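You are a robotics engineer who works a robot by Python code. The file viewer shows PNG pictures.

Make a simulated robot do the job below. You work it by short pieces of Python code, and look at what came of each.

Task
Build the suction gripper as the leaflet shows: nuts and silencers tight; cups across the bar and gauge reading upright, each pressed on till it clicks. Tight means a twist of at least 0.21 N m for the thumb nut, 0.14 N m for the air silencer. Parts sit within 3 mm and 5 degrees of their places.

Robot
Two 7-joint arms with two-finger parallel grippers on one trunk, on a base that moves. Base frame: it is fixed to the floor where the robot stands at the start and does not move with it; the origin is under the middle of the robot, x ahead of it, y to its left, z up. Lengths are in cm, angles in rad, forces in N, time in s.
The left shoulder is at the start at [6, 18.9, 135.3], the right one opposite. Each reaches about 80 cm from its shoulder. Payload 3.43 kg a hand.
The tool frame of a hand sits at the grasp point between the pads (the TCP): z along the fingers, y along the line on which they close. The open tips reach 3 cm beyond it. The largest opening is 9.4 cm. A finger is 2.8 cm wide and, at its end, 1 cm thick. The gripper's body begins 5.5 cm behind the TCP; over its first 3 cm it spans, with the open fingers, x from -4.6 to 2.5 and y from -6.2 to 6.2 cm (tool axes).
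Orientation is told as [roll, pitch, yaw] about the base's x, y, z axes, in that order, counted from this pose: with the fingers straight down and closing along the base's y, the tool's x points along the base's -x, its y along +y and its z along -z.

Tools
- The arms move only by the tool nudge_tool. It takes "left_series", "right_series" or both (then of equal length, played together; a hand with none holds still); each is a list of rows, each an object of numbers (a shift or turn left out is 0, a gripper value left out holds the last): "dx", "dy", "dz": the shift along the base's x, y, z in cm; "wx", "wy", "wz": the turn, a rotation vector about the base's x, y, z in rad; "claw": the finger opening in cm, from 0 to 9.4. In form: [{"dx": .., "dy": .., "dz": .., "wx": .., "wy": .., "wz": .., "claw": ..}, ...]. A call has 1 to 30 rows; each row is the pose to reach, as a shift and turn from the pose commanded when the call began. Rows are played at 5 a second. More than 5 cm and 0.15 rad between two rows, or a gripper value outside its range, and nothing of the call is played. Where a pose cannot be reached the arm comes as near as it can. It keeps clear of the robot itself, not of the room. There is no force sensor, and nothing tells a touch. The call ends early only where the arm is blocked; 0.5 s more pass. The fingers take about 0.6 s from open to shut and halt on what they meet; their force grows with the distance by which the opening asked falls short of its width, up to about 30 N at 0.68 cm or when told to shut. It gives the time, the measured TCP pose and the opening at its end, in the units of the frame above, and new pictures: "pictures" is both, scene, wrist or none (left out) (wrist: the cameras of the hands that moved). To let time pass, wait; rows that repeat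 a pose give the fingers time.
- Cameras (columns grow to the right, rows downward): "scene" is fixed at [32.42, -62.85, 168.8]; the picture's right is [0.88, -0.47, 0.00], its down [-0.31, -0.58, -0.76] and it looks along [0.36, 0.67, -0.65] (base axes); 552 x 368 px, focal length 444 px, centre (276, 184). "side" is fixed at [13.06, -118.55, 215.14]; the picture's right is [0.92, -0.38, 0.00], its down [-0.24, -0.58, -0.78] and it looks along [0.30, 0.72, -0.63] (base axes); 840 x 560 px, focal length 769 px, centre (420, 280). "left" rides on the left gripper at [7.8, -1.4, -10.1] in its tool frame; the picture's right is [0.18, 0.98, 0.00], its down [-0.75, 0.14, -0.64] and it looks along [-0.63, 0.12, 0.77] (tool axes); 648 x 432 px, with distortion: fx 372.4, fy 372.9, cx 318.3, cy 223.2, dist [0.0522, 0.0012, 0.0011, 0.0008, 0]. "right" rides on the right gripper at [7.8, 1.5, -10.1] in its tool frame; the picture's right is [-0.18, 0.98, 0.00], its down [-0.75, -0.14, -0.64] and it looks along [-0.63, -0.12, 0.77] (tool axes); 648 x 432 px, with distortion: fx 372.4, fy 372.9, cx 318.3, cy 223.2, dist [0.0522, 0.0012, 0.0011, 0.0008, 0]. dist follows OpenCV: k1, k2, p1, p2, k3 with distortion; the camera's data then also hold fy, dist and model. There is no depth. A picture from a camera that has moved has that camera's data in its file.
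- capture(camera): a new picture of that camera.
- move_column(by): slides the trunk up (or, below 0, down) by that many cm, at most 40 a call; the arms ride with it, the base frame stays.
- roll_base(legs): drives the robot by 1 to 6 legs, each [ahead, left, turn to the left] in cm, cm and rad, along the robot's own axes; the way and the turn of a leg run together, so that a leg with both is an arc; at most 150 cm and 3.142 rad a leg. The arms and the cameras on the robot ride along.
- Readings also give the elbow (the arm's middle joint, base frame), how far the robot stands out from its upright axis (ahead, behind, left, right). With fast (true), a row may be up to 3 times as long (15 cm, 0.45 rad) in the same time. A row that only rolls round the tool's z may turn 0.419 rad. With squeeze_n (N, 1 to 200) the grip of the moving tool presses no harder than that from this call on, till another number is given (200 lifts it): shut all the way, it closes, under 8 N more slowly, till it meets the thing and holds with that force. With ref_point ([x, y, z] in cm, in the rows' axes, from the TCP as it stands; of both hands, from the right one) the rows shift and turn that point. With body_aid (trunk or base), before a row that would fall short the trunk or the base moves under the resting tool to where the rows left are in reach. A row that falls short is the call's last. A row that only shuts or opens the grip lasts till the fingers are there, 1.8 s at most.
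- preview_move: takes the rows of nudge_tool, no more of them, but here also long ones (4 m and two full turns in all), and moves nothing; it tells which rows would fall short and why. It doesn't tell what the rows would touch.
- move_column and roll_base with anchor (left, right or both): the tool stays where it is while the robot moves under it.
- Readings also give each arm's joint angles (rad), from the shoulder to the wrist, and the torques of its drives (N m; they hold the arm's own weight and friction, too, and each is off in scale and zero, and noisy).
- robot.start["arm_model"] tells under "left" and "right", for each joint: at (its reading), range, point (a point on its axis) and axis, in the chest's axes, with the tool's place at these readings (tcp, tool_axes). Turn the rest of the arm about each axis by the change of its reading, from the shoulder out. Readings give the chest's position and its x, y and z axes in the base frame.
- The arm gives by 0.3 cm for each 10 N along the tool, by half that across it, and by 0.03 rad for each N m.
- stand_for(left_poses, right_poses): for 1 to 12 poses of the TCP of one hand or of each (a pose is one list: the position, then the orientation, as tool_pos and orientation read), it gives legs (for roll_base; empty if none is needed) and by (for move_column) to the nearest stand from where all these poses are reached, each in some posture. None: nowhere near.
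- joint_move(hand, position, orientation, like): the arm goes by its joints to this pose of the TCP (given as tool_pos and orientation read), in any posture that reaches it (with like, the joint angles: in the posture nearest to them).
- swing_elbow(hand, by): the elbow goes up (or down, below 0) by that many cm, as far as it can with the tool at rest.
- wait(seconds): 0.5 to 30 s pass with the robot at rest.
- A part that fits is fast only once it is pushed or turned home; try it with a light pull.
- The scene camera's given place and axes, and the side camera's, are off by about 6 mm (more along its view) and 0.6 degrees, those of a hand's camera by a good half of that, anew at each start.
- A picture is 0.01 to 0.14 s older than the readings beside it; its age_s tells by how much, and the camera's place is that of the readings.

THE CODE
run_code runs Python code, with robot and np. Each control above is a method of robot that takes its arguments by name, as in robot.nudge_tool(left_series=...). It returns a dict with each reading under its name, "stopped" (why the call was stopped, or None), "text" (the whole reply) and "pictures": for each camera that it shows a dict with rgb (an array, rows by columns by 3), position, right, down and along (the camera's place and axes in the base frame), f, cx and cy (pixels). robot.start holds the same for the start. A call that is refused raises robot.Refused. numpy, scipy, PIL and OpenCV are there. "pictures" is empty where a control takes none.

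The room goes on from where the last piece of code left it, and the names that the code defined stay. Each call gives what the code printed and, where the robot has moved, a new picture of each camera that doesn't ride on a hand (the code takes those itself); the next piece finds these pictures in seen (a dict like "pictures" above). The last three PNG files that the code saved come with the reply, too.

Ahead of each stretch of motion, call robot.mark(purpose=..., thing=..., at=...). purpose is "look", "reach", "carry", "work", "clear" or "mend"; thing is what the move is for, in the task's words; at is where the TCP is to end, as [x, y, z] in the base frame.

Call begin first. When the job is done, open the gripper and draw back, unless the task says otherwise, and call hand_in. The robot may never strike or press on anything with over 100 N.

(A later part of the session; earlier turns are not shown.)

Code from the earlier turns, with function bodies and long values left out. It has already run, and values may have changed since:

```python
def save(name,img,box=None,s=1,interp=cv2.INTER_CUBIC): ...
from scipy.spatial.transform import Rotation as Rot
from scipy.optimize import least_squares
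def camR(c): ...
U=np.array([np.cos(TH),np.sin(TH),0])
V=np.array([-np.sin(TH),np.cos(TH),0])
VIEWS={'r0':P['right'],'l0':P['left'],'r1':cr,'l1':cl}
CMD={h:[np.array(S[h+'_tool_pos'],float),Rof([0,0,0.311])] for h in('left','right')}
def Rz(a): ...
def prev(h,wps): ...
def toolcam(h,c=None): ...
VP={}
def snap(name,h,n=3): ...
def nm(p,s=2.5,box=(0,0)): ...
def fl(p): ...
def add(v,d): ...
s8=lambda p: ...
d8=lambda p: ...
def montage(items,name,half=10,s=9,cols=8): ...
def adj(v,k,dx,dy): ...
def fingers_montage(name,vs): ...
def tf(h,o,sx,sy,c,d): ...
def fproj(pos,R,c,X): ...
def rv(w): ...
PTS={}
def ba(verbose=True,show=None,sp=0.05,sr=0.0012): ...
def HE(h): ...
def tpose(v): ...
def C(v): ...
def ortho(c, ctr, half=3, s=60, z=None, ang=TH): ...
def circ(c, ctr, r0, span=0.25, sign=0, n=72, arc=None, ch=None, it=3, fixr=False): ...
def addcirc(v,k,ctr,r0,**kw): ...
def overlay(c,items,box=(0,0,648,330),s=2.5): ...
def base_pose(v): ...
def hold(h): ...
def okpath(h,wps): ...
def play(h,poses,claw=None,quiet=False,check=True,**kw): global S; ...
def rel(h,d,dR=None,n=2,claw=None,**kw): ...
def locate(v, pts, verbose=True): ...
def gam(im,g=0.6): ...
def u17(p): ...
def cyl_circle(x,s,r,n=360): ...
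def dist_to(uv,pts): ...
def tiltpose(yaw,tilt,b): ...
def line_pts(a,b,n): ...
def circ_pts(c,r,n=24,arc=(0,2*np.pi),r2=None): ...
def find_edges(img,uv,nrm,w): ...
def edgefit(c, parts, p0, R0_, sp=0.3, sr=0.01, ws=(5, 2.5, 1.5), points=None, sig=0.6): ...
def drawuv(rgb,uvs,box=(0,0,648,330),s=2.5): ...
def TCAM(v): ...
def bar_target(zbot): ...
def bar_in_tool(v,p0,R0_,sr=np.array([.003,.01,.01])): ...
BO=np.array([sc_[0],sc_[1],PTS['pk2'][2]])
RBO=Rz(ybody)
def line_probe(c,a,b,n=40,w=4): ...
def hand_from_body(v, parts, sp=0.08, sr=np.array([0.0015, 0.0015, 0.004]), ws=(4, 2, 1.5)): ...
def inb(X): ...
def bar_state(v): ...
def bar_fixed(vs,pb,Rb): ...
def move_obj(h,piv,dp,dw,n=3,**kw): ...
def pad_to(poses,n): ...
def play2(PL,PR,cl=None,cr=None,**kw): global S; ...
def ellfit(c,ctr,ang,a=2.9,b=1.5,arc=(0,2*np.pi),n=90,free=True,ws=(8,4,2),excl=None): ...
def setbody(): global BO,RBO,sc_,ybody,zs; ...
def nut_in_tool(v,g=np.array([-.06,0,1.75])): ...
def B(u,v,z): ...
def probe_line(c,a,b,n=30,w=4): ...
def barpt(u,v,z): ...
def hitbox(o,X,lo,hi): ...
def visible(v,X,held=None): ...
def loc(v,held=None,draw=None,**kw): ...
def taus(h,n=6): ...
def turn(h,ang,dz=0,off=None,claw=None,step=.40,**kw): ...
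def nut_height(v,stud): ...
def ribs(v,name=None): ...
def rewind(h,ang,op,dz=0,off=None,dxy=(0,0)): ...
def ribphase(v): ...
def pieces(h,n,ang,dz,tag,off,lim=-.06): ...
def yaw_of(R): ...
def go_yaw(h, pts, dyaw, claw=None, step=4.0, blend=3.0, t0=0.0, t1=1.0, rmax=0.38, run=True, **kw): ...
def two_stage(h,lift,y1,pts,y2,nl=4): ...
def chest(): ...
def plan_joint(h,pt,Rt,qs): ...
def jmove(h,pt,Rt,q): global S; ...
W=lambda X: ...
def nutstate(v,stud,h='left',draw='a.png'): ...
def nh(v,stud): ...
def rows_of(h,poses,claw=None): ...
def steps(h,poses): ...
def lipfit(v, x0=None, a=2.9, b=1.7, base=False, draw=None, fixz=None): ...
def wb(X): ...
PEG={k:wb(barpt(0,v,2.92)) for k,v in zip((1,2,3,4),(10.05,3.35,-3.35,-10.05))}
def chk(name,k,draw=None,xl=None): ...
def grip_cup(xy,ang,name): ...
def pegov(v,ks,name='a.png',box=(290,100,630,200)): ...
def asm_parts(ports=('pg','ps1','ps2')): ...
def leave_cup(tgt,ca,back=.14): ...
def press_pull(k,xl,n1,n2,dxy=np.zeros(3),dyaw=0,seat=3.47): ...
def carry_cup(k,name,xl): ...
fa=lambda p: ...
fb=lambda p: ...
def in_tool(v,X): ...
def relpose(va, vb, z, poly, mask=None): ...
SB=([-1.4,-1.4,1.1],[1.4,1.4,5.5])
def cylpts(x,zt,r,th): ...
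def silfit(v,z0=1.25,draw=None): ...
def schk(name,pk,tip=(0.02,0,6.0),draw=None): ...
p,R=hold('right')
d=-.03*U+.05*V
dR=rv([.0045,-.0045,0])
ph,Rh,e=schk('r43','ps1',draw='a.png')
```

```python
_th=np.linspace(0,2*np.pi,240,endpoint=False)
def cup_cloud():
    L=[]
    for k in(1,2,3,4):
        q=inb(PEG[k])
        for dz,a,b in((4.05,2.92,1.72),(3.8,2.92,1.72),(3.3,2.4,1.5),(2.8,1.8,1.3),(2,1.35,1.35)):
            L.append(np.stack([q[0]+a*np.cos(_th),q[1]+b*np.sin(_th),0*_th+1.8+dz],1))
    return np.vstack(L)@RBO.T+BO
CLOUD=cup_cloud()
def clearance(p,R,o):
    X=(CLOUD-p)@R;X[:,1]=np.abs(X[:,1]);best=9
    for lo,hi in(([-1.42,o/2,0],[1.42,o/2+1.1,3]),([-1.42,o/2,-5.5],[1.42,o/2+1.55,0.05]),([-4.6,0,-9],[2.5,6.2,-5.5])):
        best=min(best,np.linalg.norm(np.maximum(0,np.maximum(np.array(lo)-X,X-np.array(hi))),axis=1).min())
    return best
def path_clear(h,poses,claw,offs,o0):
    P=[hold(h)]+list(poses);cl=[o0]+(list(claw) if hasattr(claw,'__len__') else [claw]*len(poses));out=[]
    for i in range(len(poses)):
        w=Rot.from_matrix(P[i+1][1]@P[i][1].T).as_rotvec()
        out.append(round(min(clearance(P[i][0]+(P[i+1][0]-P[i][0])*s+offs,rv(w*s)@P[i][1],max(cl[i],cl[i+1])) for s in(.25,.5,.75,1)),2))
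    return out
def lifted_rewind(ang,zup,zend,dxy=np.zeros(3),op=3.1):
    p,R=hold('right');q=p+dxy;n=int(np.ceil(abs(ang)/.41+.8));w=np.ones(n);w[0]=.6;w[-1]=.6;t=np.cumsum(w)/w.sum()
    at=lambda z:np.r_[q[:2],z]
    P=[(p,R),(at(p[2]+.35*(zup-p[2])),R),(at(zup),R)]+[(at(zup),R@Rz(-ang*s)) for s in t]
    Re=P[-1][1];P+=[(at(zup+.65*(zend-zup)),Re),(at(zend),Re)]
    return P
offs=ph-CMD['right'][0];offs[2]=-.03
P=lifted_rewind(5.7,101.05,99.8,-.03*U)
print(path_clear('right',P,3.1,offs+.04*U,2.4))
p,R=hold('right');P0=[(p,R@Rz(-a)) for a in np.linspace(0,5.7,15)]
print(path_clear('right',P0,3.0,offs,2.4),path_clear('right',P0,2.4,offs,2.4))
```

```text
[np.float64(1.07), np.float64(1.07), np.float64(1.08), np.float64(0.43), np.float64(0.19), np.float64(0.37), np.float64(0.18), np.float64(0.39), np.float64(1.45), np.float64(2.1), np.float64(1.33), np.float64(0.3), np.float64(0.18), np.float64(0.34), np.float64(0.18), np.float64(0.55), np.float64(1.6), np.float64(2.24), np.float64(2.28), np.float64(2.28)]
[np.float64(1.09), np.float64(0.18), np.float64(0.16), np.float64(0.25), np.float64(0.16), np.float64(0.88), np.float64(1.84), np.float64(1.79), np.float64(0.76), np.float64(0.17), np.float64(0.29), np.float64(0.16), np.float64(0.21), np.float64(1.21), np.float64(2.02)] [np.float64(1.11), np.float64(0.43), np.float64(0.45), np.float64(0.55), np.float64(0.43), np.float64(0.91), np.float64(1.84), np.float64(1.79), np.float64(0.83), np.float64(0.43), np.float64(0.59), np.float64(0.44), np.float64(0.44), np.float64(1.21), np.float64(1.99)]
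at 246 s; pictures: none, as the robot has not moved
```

```python
P=lifted_rewind(5.7,101.5,99.8,-.03*U)
cl=path_clear('right',P,3.1,offs+.04*U,2.4);print(min(cl),steps('right',P)[:4])
play('right',P,3.1)
c=snap('r44','right');VP['r44']['cmd']=None
ph,Rh=loc('r44',SB,'a.png',sp=.2)
print('hand-port',np.round(RBO.T@(ph-PTS['ps1']),3),'hand-cmd',np.round(RBO.T@(ph-CMD['right'][0]),3))
def siltop(v,pk,z0):
    # height of the silencer's top from its far rim, with its axis on the port
    c=C(v);p,R=tpose(v);cR=camR(c);a0=np.arctan2(*(-R[:2,0])[::-1]);th=a0+np.linspace(-.8,.8,30)
    red=c['rgb'].astype(np.float32);red=np.clip((red[...,0]-red[...,1])/(red.sum(2)+30)*500+60,0,255);red=np.dstack([red]*3)
    P=lambda z,th:np.stack([PTS[pk][0]+1.12*np.cos(th),PTS[pk][1]+1.12*np.sin(th),z-.1+0*th],1);pj=lambda X:fproj(c['position'],cR,c,X);z=z0
    for w in(6,3,2):
        uv=pj(P(z,th));d=pj(P(z,th+.01))-uv;d/=np.linalg.norm(d,axis=1)[:,None];nrm=np.stack([-d[:,1],d[:,0]],1)
        E,ok=find_edges(red,uv,nrm,w);z=least_squares(lambda y:((pj(P(y[0],th[ok]))-E[ok])*nrm[ok]).sum(1),[z],loss='cauchy',f_scale=.5).x[0]
    return round(z-PTS[pk][2],3)
print([siltop(v,'ps1',z) for v,z in(('r42',98.26),('r43',98.08),('r44',98.08))])
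```

```text
0.49 [(0.0, 0.0), (0.77, 0.0), (1.44, 0.0), (0.0, 0.241)]
right t 250.2 pos [48.53 27.05 99.96] err [-0.08 -0.15  0.16] rerr [-1.  2.  1.] open 3.07 stop None
   q [-0.586, 0.801, 0.639, 1.41, 0.002, 0.286, -2.854] tau [-0.52, -13.54, -7.62, -1.9, 0.02, -0.07, 0.13]
r44 cam-derived TCP [48.49 27.2  99.9 ] minus cmd [-0.11 -0.    0.1 ] [-1.7  3.4 -0.5]
  hand fit n 129 / 131 med 0.27 d [-0.05  0.03 -0.08] [-2.5  2.8  2.8] sd [0.01 0.01 0.01] [1.  1.2 0.6]
hand-port [ 0.03 -0.05  6.09] hand-cmd [-0.15 -0.    0.05]
[np.float64(4.496), np.float64(4.308), np.float64(4.413)]
at 250 s; pictures: scene, side, a.png
```

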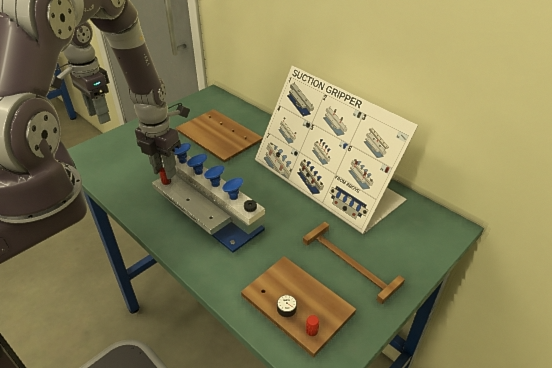

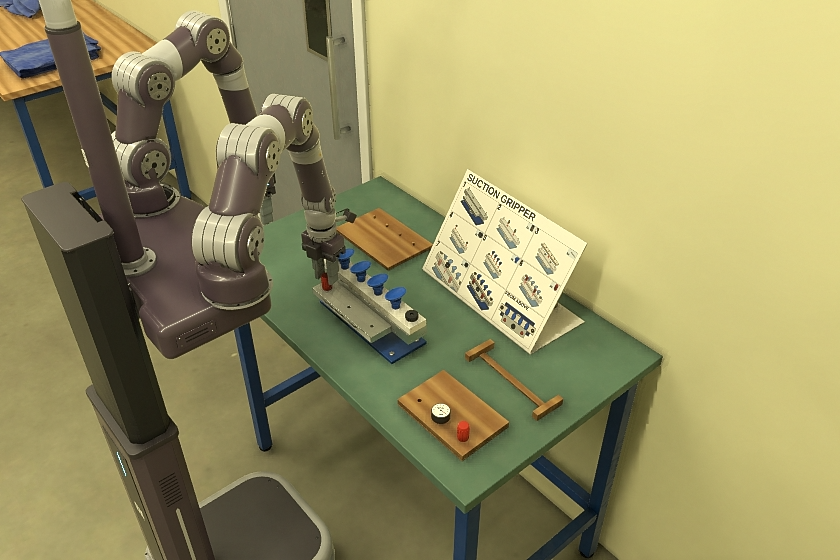

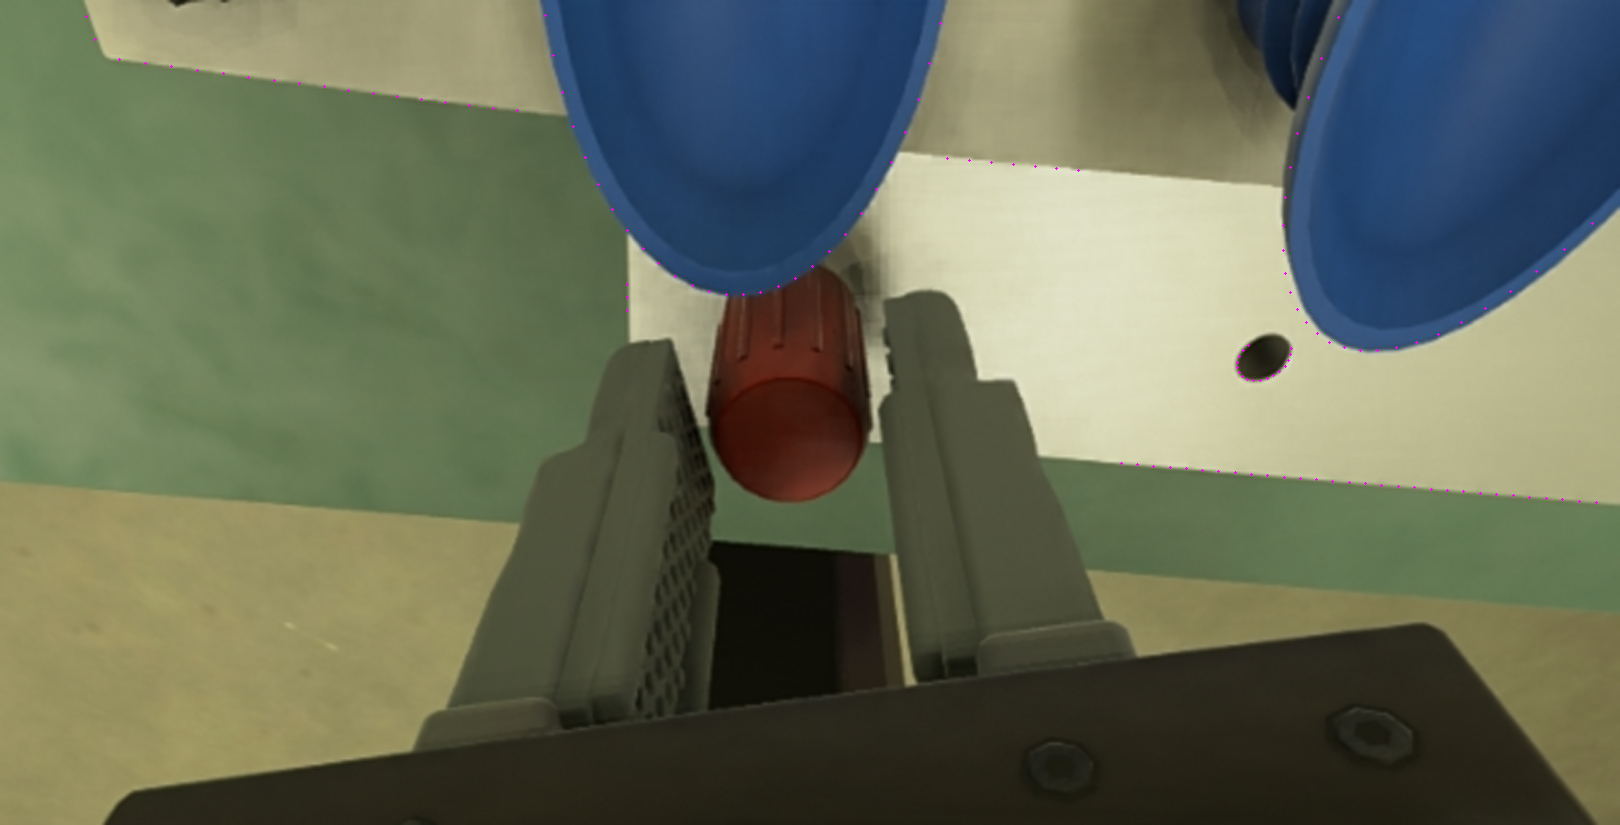

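```python
def ribs(names):
    save('b.png',np.hstack([VIEWS[v]['rgb'][95:215,275:360] for v in names]),None,4)
play('right',[hold('right')],0,squeeze_n=14)
snap('r45','right');VP['r45']['cmd']=None;ph,Rh=loc('r45',SB,None,sp=.2)
turn('right',-2.85,dz=-.05)
snap('r46','right');VP['r46']['cmd']=None;ph2,Rh=loc('r46',SB,'a.png',sp=.2)
print(ph2-ph,[siltop(v,'ps1',98.1) for v in('r45','r46')]);ribs(['r45','r46'])
```

```text
right t 251.4 pos [48.45 27.13 99.88] err [-0.16 -0.07  0.08] rerr [ 5. -0.  0.] open 2.41 stop None
   q [-0.588, 0.799, 0.644, 1.414, 0.007, 0.274, -2.857] tau [-0.1, -13.61, -6.98, -1.2, -0.05, 0.27, 0.1]
r45 cam-derived TCP [48.36 27.22 99.87] minus cmd [-0.25  0.02  0.07] [3.4 1.4 1.2]
  hand fit n 133 / 133 med 0.19 d [-0.02 -0.   -0.12] [-3.8  2.   1.9] sd [0.01 0.01 0.02] [1.1 1.1 0.6]
right t 253.4 pos [48.43 27.12 99.83] err [-0.18 -0.08  0.08] rerr [-2. -2. -4.] open 2.41 stop None
   q [-0.59, 0.801, 0.648, 1.403, -0.012, 0.284, 0.016] tau [1.27, -13.28, -8.85, -3.24, -0.18, -0.2, 0.05]
r46 cam-derived TCP [48.5  27.27 99.71] minus cmd [-0.11  0.07 -0.04] [-4.1 -3.  -3.2]
  hand fit n 83 / 89 med 0.24 d [ 0.03 -0.03  0.06] [ 3.4  8.5 -0.1] sd [0.02 0.02 0.03] [2.  4.4 1.7]
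[ 0.11 -0.01  0.07] [np.float64(4.389), np.float64(4.445)]
at 253 s; pictures: scene, side, a.png, b.png
```

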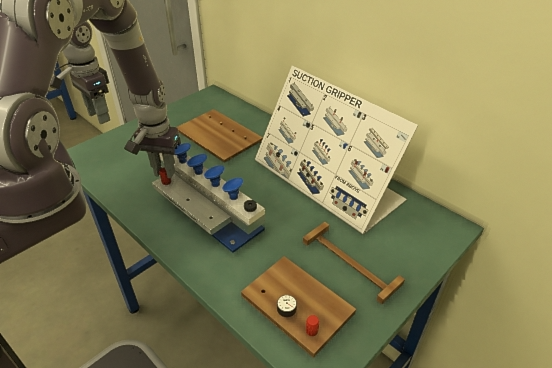

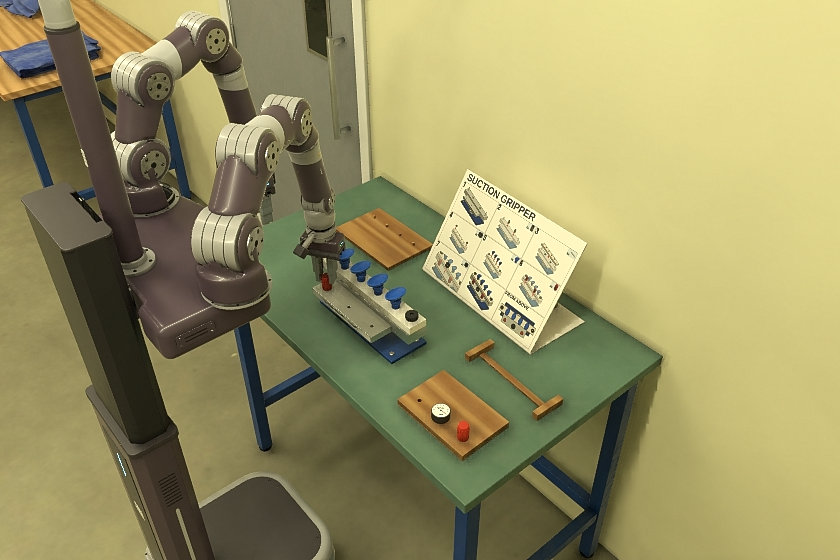

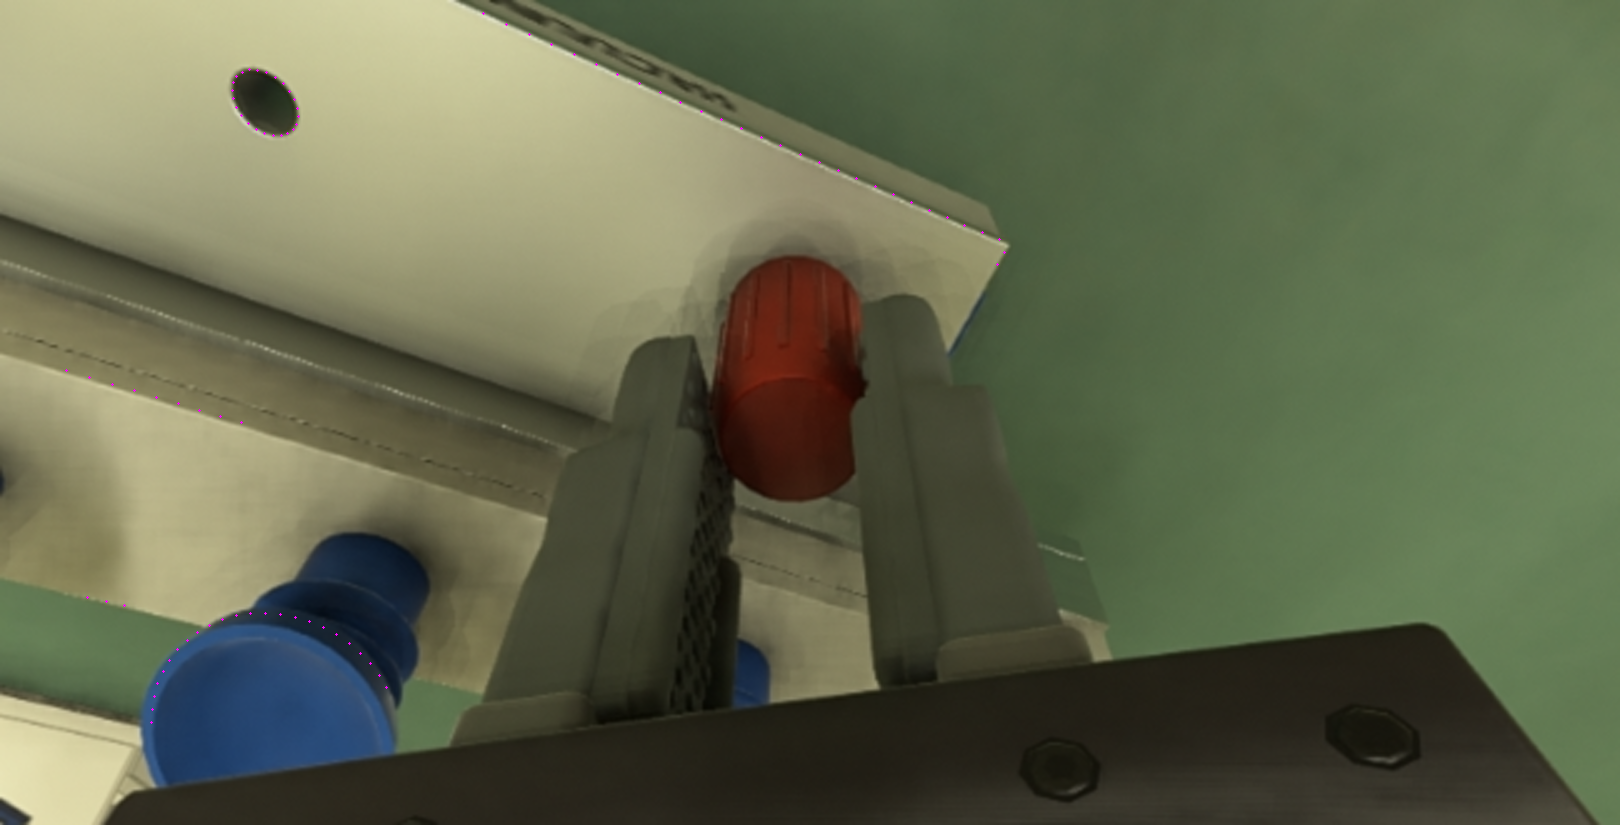

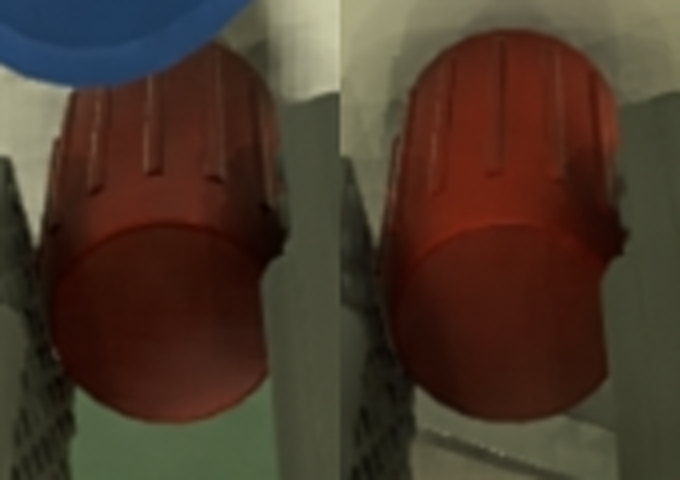

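```python
turn('right',-2.85,dz=-.05)
snap('r47','right');VP['r47']['cmd']=None;ph,Rh=loc('r47',SB,None,sp=.2)
print('hand-port',np.round(RBO.T@(ph-PTS['ps1']),3),'hand-cmd',np.round(RBO.T@(ph-CMD['right'][0]),3),[siltop(v,'ps1',98.0) for v in('r43','r47')]);ribs(['r45','r46','r47'])
```

```text
right t 255.6 pos [48.33 27.09 99.7 ] err [-0.28 -0.11  0.  ] rerr [-0.  5. -6.] open 2.41 stop None
   q [-0.586, 0.801, 0.653, 1.395, 0.01, 0.29, 2.843] tau [1.22, -13.95, -8.61, -3.04, -0.02, -0.49, 0.09]
r47 cam-derived TCP [48.47 27.08 99.8 ] minus cmd [-0.13 -0.11  0.1 ] [-3.   3.6 -5.2]
  hand fit n 95 / 96 med 0.33 d [-0.    0.11  0.09] [-0.  -3.9  0.4] sd [0.01 0.01 0.02] [1.  2.3 1.4]
hand-port [-0.02  0.02  6.08] hand-cmd [-0.2   0.07  0.14] [np.float64(4.308), np.float64(4.39)]
at 256 s; pictures: scene, side, b.png
```

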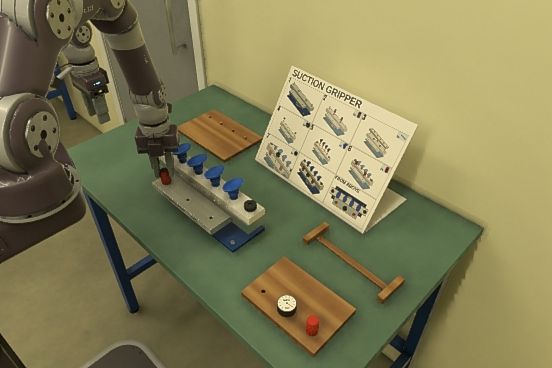

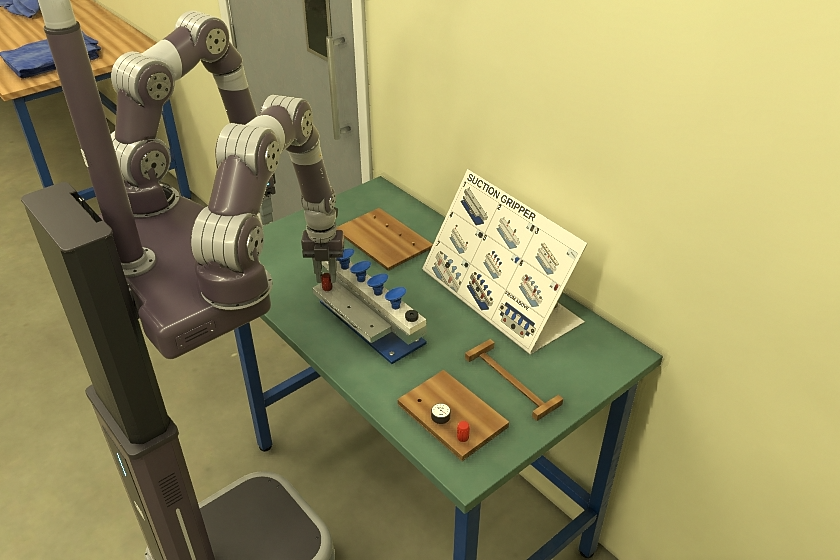

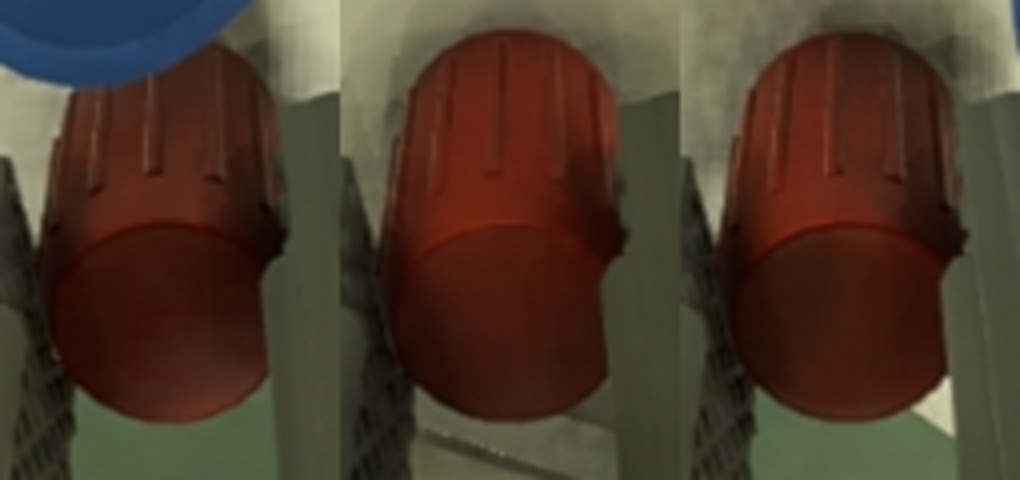

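```python
def rewind_and_look(name,pk,zend,dxy=np.zeros(3),ang=5.7):
    P=lifted_rewind(ang,101.5,zend,dxy)
    assert min(path_clear('right',P,3.1,offs+.04*U,2.4))>.35
    play('right',P,3.1)
    snap(name,'right');VP[name]['cmd']=None
    ph,Rh=loc(name,SB,'a.png',sp=.2)
    print('hand-port',np.round(RBO.T@(ph-PTS[pk]),3),'hand-cmd',np.round(RBO.T@(ph-CMD['right'][0]),3),'top',siltop(name,pk,98.0))
    return ph,Rh
ph,Rh=rewind_and_look('r48','ps1',99.7,-.02*U+.02*V)
```

```text
right t 260.3 pos [48.31 27.05 99.67] err [-0.27 -0.16 -0.03] rerr [-3.  6. -3.] open 3.08 stop None
   q [-0.586, 0.798, 0.66, 1.389, 0.014, 0.291, -2.861] tau [0.29, -13.05, -7.86, -2.15, 0.04, -0.13, 0.01]
r48 cam-derived TCP [48.33 27.13 99.71] minus cmd [-0.25 -0.08  0.01] [-0.9  5.7 -2.4]
  hand fit n 125 / 125 med 0.28 d [ 0.06  0.05 -0.05] [-1.7  2.3  1.6] sd [0.01 0.01 0.02] [1.  1.1 0.6]
hand-port [-0.06 -0.03  5.88] hand-cmd [-0.21 -0.   -0.06] top 4.295
at 260 s; pictures: scene, side, a.png
```

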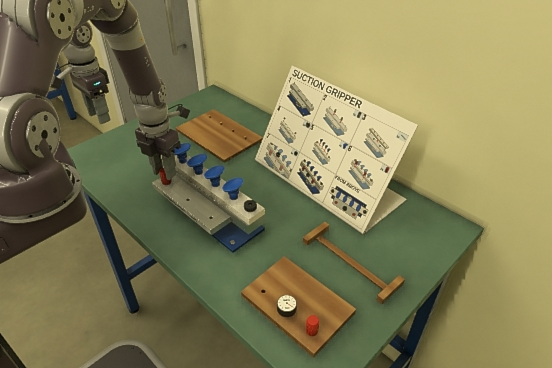

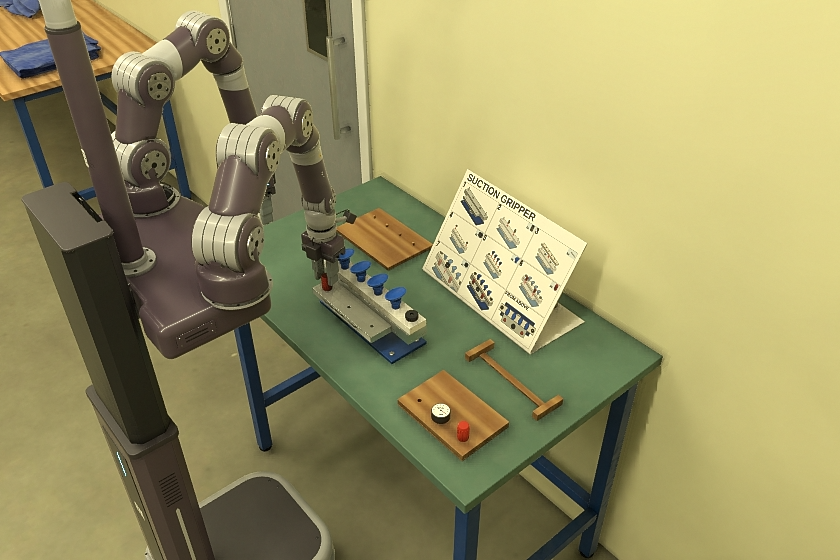

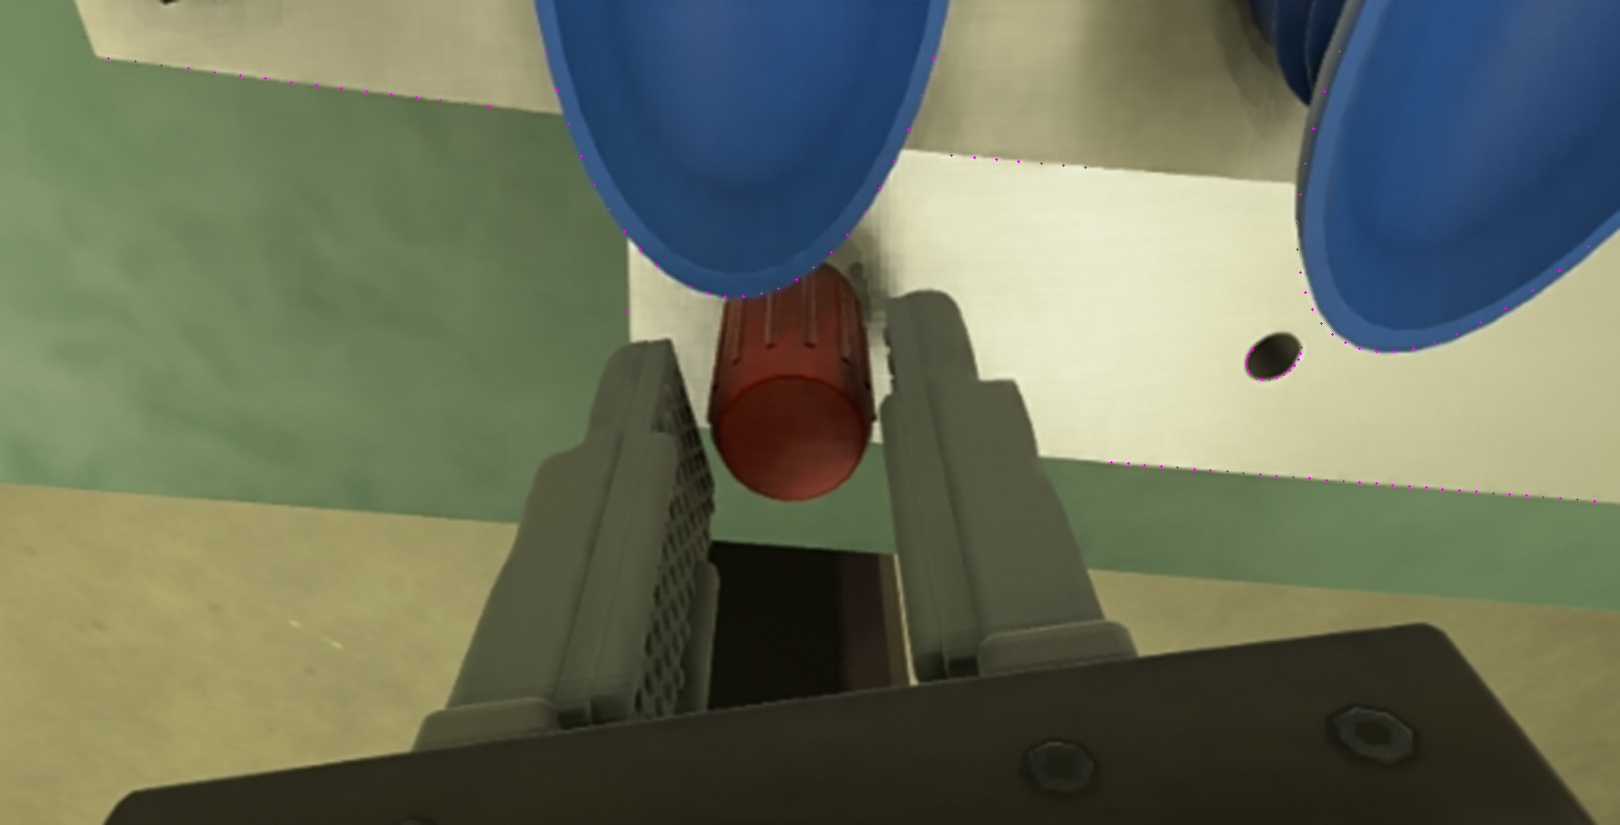

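```python
play('right',[hold('right')],0,squeeze_n=14)
snap('r49','right');VP['r49']['cmd']=None
turn('right',-5.7,dz=-.1)
snap('r50','right');VP['r50']['cmd']=None;ribs(['r49','r50'])
```

```text
right t 261.4 pos [48.33 27.1  99.62] err [-0.25 -0.11 -0.08] rerr [-1.  2. -2.] open 2.41 stop None
   q [-0.59, 0.796, 0.661, 1.393, 0.0, 0.286, -2.845] tau [-0.23, -13.2, -8.82, -2.97, 0.17, -0.3, -0.06]
r49 cam-derived TCP [48.24 27.17 99.63] minus cmd [-0.34 -0.04 -0.07] [-0.7  2.6 -2.3]
right t 265.5 pos [48.31 27.11 99.64] err [-0.27 -0.1   0.04] rerr [-5.  5.  2.] open 2.41 stop None
   q [-0.59, 0.794, 0.668, 1.384, -0.005, 0.29, 2.855] tau [-0.41, -16.33, -10.48, -4.58, -0.01, -0.58, 0.05]
r50 cam-derived TCP [48.45 27.19 99.55] minus cmd [-0.13 -0.02 -0.05] [-3.5  2.1  0.1]
at 266 s; pictures: scene, side, b.png
```

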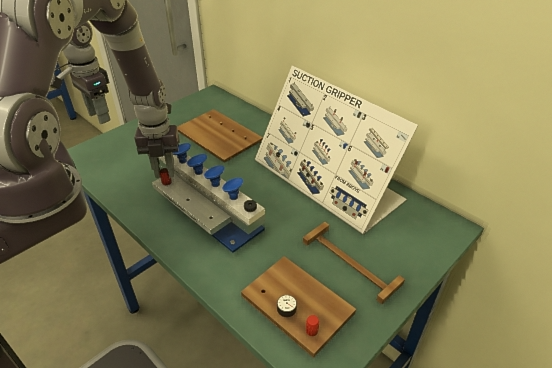

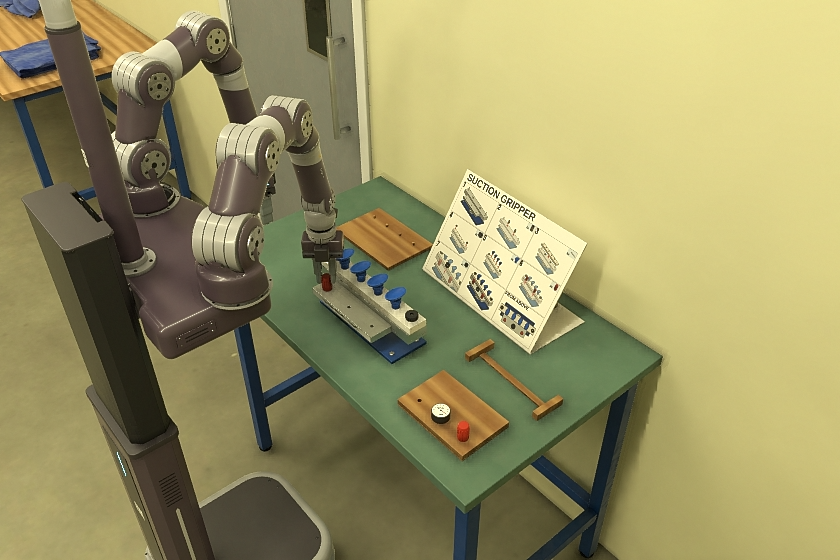

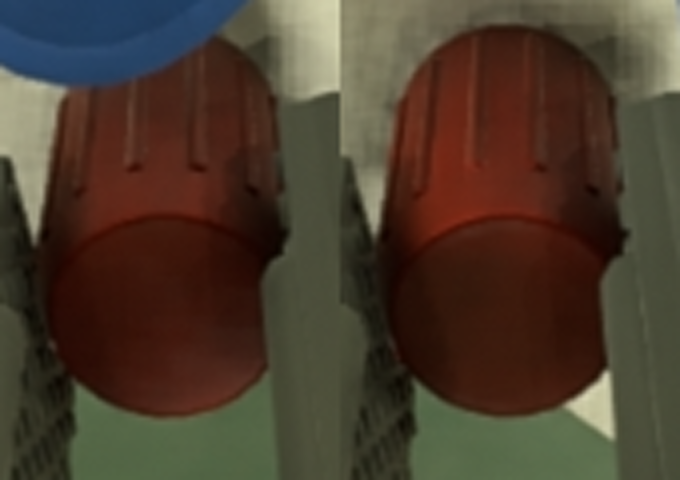

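```python
ph,Rh=rewind_and_look('r51','ps1',99.6,.0*U)
play('right',[hold('right')],0,squeeze_n=14)
snap('r52','right');VP['r52']['cmd']=None
turn('right',-2.3,dz=-.08)
snap('r53','right');VP['r53']['cmd']=None;ribs(['r52','r53'])
```

```text
right t 271.2 pos [48.5  27.11 99.51] err [-0.08 -0.1  -0.09] rerr [-5.  3.  1.] open 3.04 stop None
   q [-0.588, 0.801, 0.661, 1.382, -0.003, 0.291, -2.845] tau [-0.2, -12.72, -7.73, -2.62, 0.07, 0.08, 0.09]
r51 cam-derived TCP [48.54 27.17 99.6 ] minus cmd [-0.04 -0.04 -0.  ] [-2.3  2.3 -0.3]
  hand fit n 123 / 124 med 0.19 d [-0.07  0.04 -0.05] [-2.6  3.3  0.4] sd [0.01 0.01 0.02] [1.4 1.3 0.8]
hand-port [ 0.02 -0.02  5.75] hand-cmd [-0.13  0.01 -0.1 ] top 4.165
right t 272.2 pos [48.53 27.15 99.66] err [-0.05 -0.06  0.06] rerr [ 1. -0. -1.] open 2.38 stop None
   q [-0.588, 0.799, 0.663, 1.384, -0.002, 0.284, -2.848] tau [0.17, -12.39, -6.31, -0.83, -0.01, 0.21, 0.08]
r52 cam-derived TCP [48.48 27.21 99.59] minus cmd [-0.1   0.   -0.01] [ 2.3  0.5 -1.4]
right t 274.0 pos [48.39 27.2  99.56] err [-0.19 -0.01  0.04] rerr [-9.  0. -2.] open 2.38 stop None
   q [-0.592, 0.799, 0.667, 1.382, -0.023, 0.291, -0.522] tau [-1.39, -13.73, -8.73, -3.49, 0.21, -0.58, 0.07]
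r53 cam-derived TCP [48.43 27.01 99.48] minus cmd [-0.15 -0.2  -0.04] [-9.1 -1.5 -1.8]
at 274 s; pictures: scene, side, a.png, b.png
```

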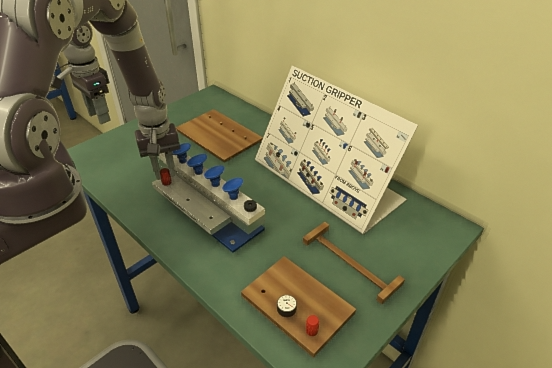

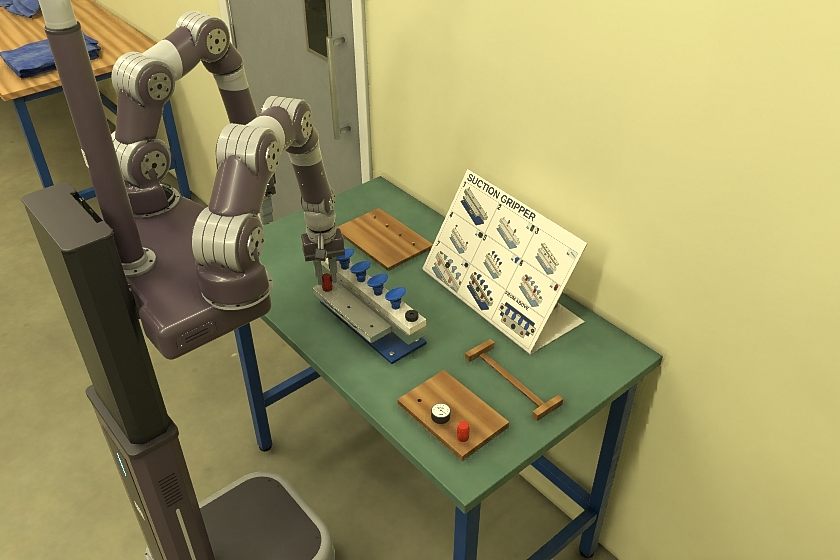

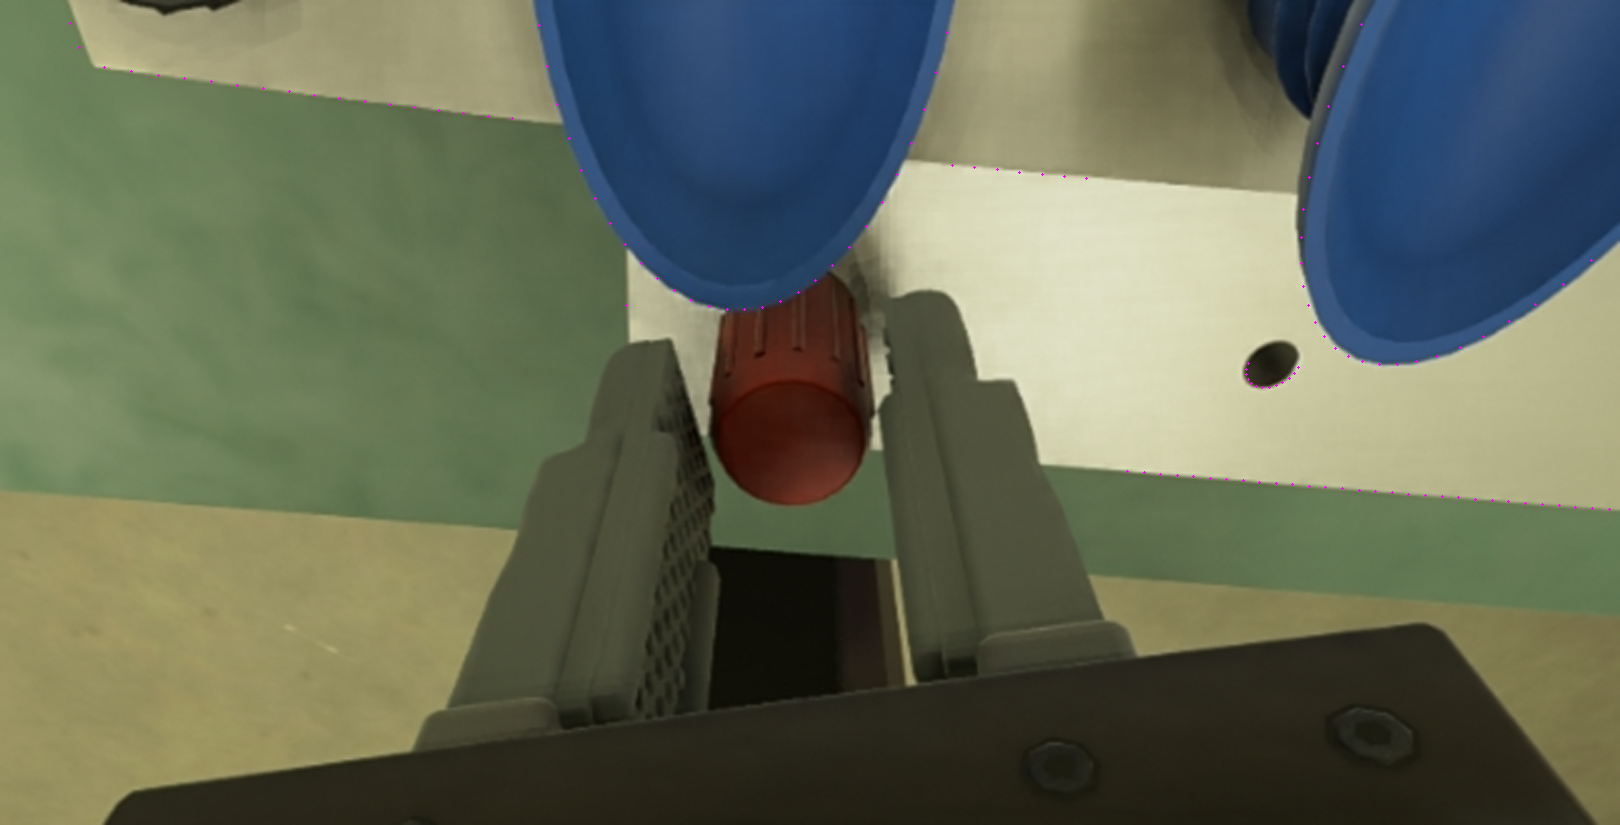

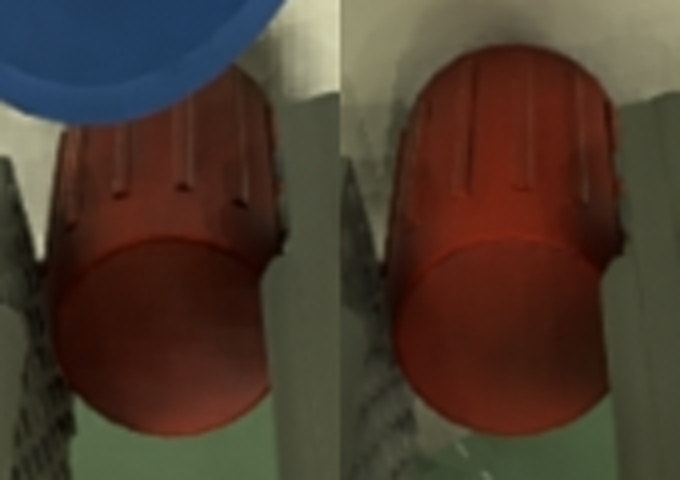

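```python
turn('right',-3.4,dz=-.08)
snap('r54','right');VP['r54']['cmd']=None;ribs(['r52','r53','r54'])
```

```text
right t 276.4 pos [48.46 27.1  99.49] err [-0.12 -0.11  0.05] rerr [ 2.  4. -3.] open 2.38 stop None
   q [-0.586, 0.799, 0.674, 1.372, 0.014, 0.29, 2.84] tau [1.2, -12.58, -7.48, -1.59, -0.19, 0.23, 0.06]
r54 cam-derived TCP [48.45 27.25 99.5 ] minus cmd [-0.13  0.04  0.06] [ 2.3  3.5 -3.2]
at 276 s; pictures: scene, side, b.png
```

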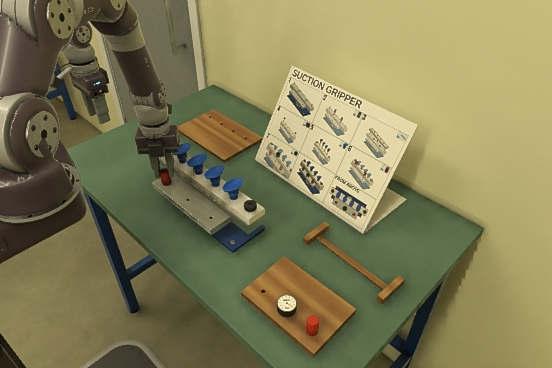

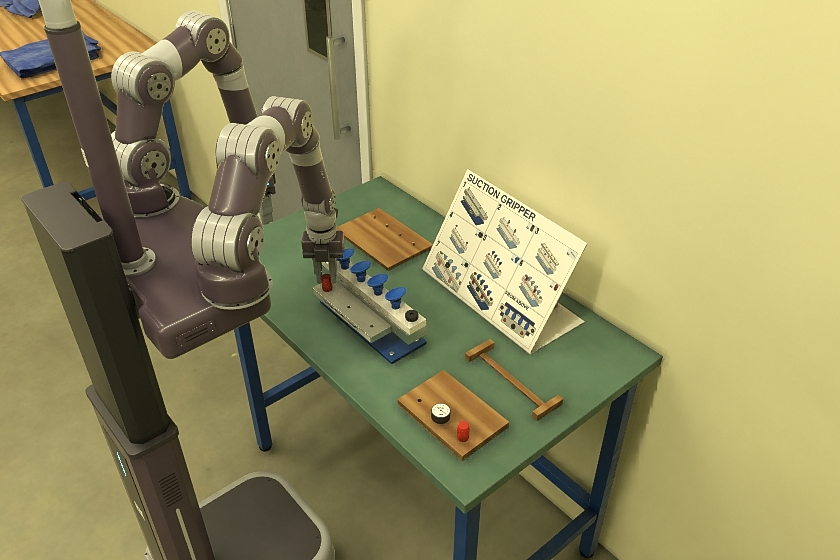

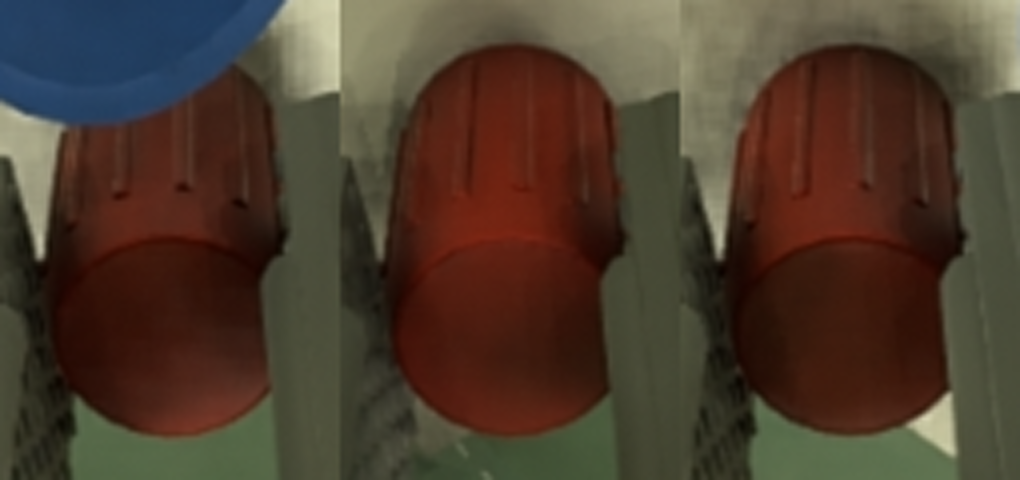

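```python
ph,Rh=rewind_and_look('r55','ps1',99.5,.0*U)
play('right',[hold('right')],0,squeeze_n=18)
snap('r56','right');VP['r56']['cmd']=None
turn('right',-2.45,dz=-.05)
snap('r57','right');VP['r57']['cmd']=None;ribs(['r56','r57'])
```

```text
right t 280.8 pos [48.47 27.06 99.51] err [-0.11 -0.15  0.01] rerr [-1.  3. -1.] open 3.1 stop None
   q [-0.588, 0.801, 0.667, 1.377, 0.002, 0.29, -2.848] tau [0.31, -13.99, -7.53, -2.06, 0.08, -0.06, 0.09]
r55 cam-derived TCP [48.42 27.29 99.53] minus cmd [-0.16  0.08  0.03] [-1.1  2.4 -0.3]
  hand fit n 119 / 125 med 0.21 d [ 0.02  0.05 -0.04] [ 1.2 -0.4  0. ] sd [0.01 0.01 0.01] [0.8 1.  0.6]
hand-port [0.05 0.03 5.72] hand-cmd [-0.11  0.05 -0.02] top 4.122
right t 281.8 pos [48.55 27.17 99.54] err [-0.03 -0.04  0.04] rerr [-2.  0. -1.] open 2.37 stop None
   q [-0.59, 0.799, 0.668, 1.379, -0.003, 0.288, -2.845] tau [-0.36, -13.95, -8.0, -2.61, 0.11, -0.38, -0.06]
r56 cam-derived TCP [48.4  27.25 99.56] minus cmd [-0.18  0.04  0.06] [-1.5  0.9  0. ]
right t 283.8 pos [48.5  27.12 99.5 ] err [-0.08 -0.09  0.05] rerr [ 0. -1.  4.] open 2.37 stop None
   q [-0.588, 0.798, 0.674, 1.379, -0.003, 0.286, -0.4] tau [1.36, -14.31, -8.94, -3.2, 0.02, -0.46, 0.33]
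r57 cam-derived TCP [48.46 27.21 99.67] minus cmd [-0.12 -0.    0.22] [0.4 0.8 3.9]
at 284 s; pictures: scene, side, a.png, b.png
```

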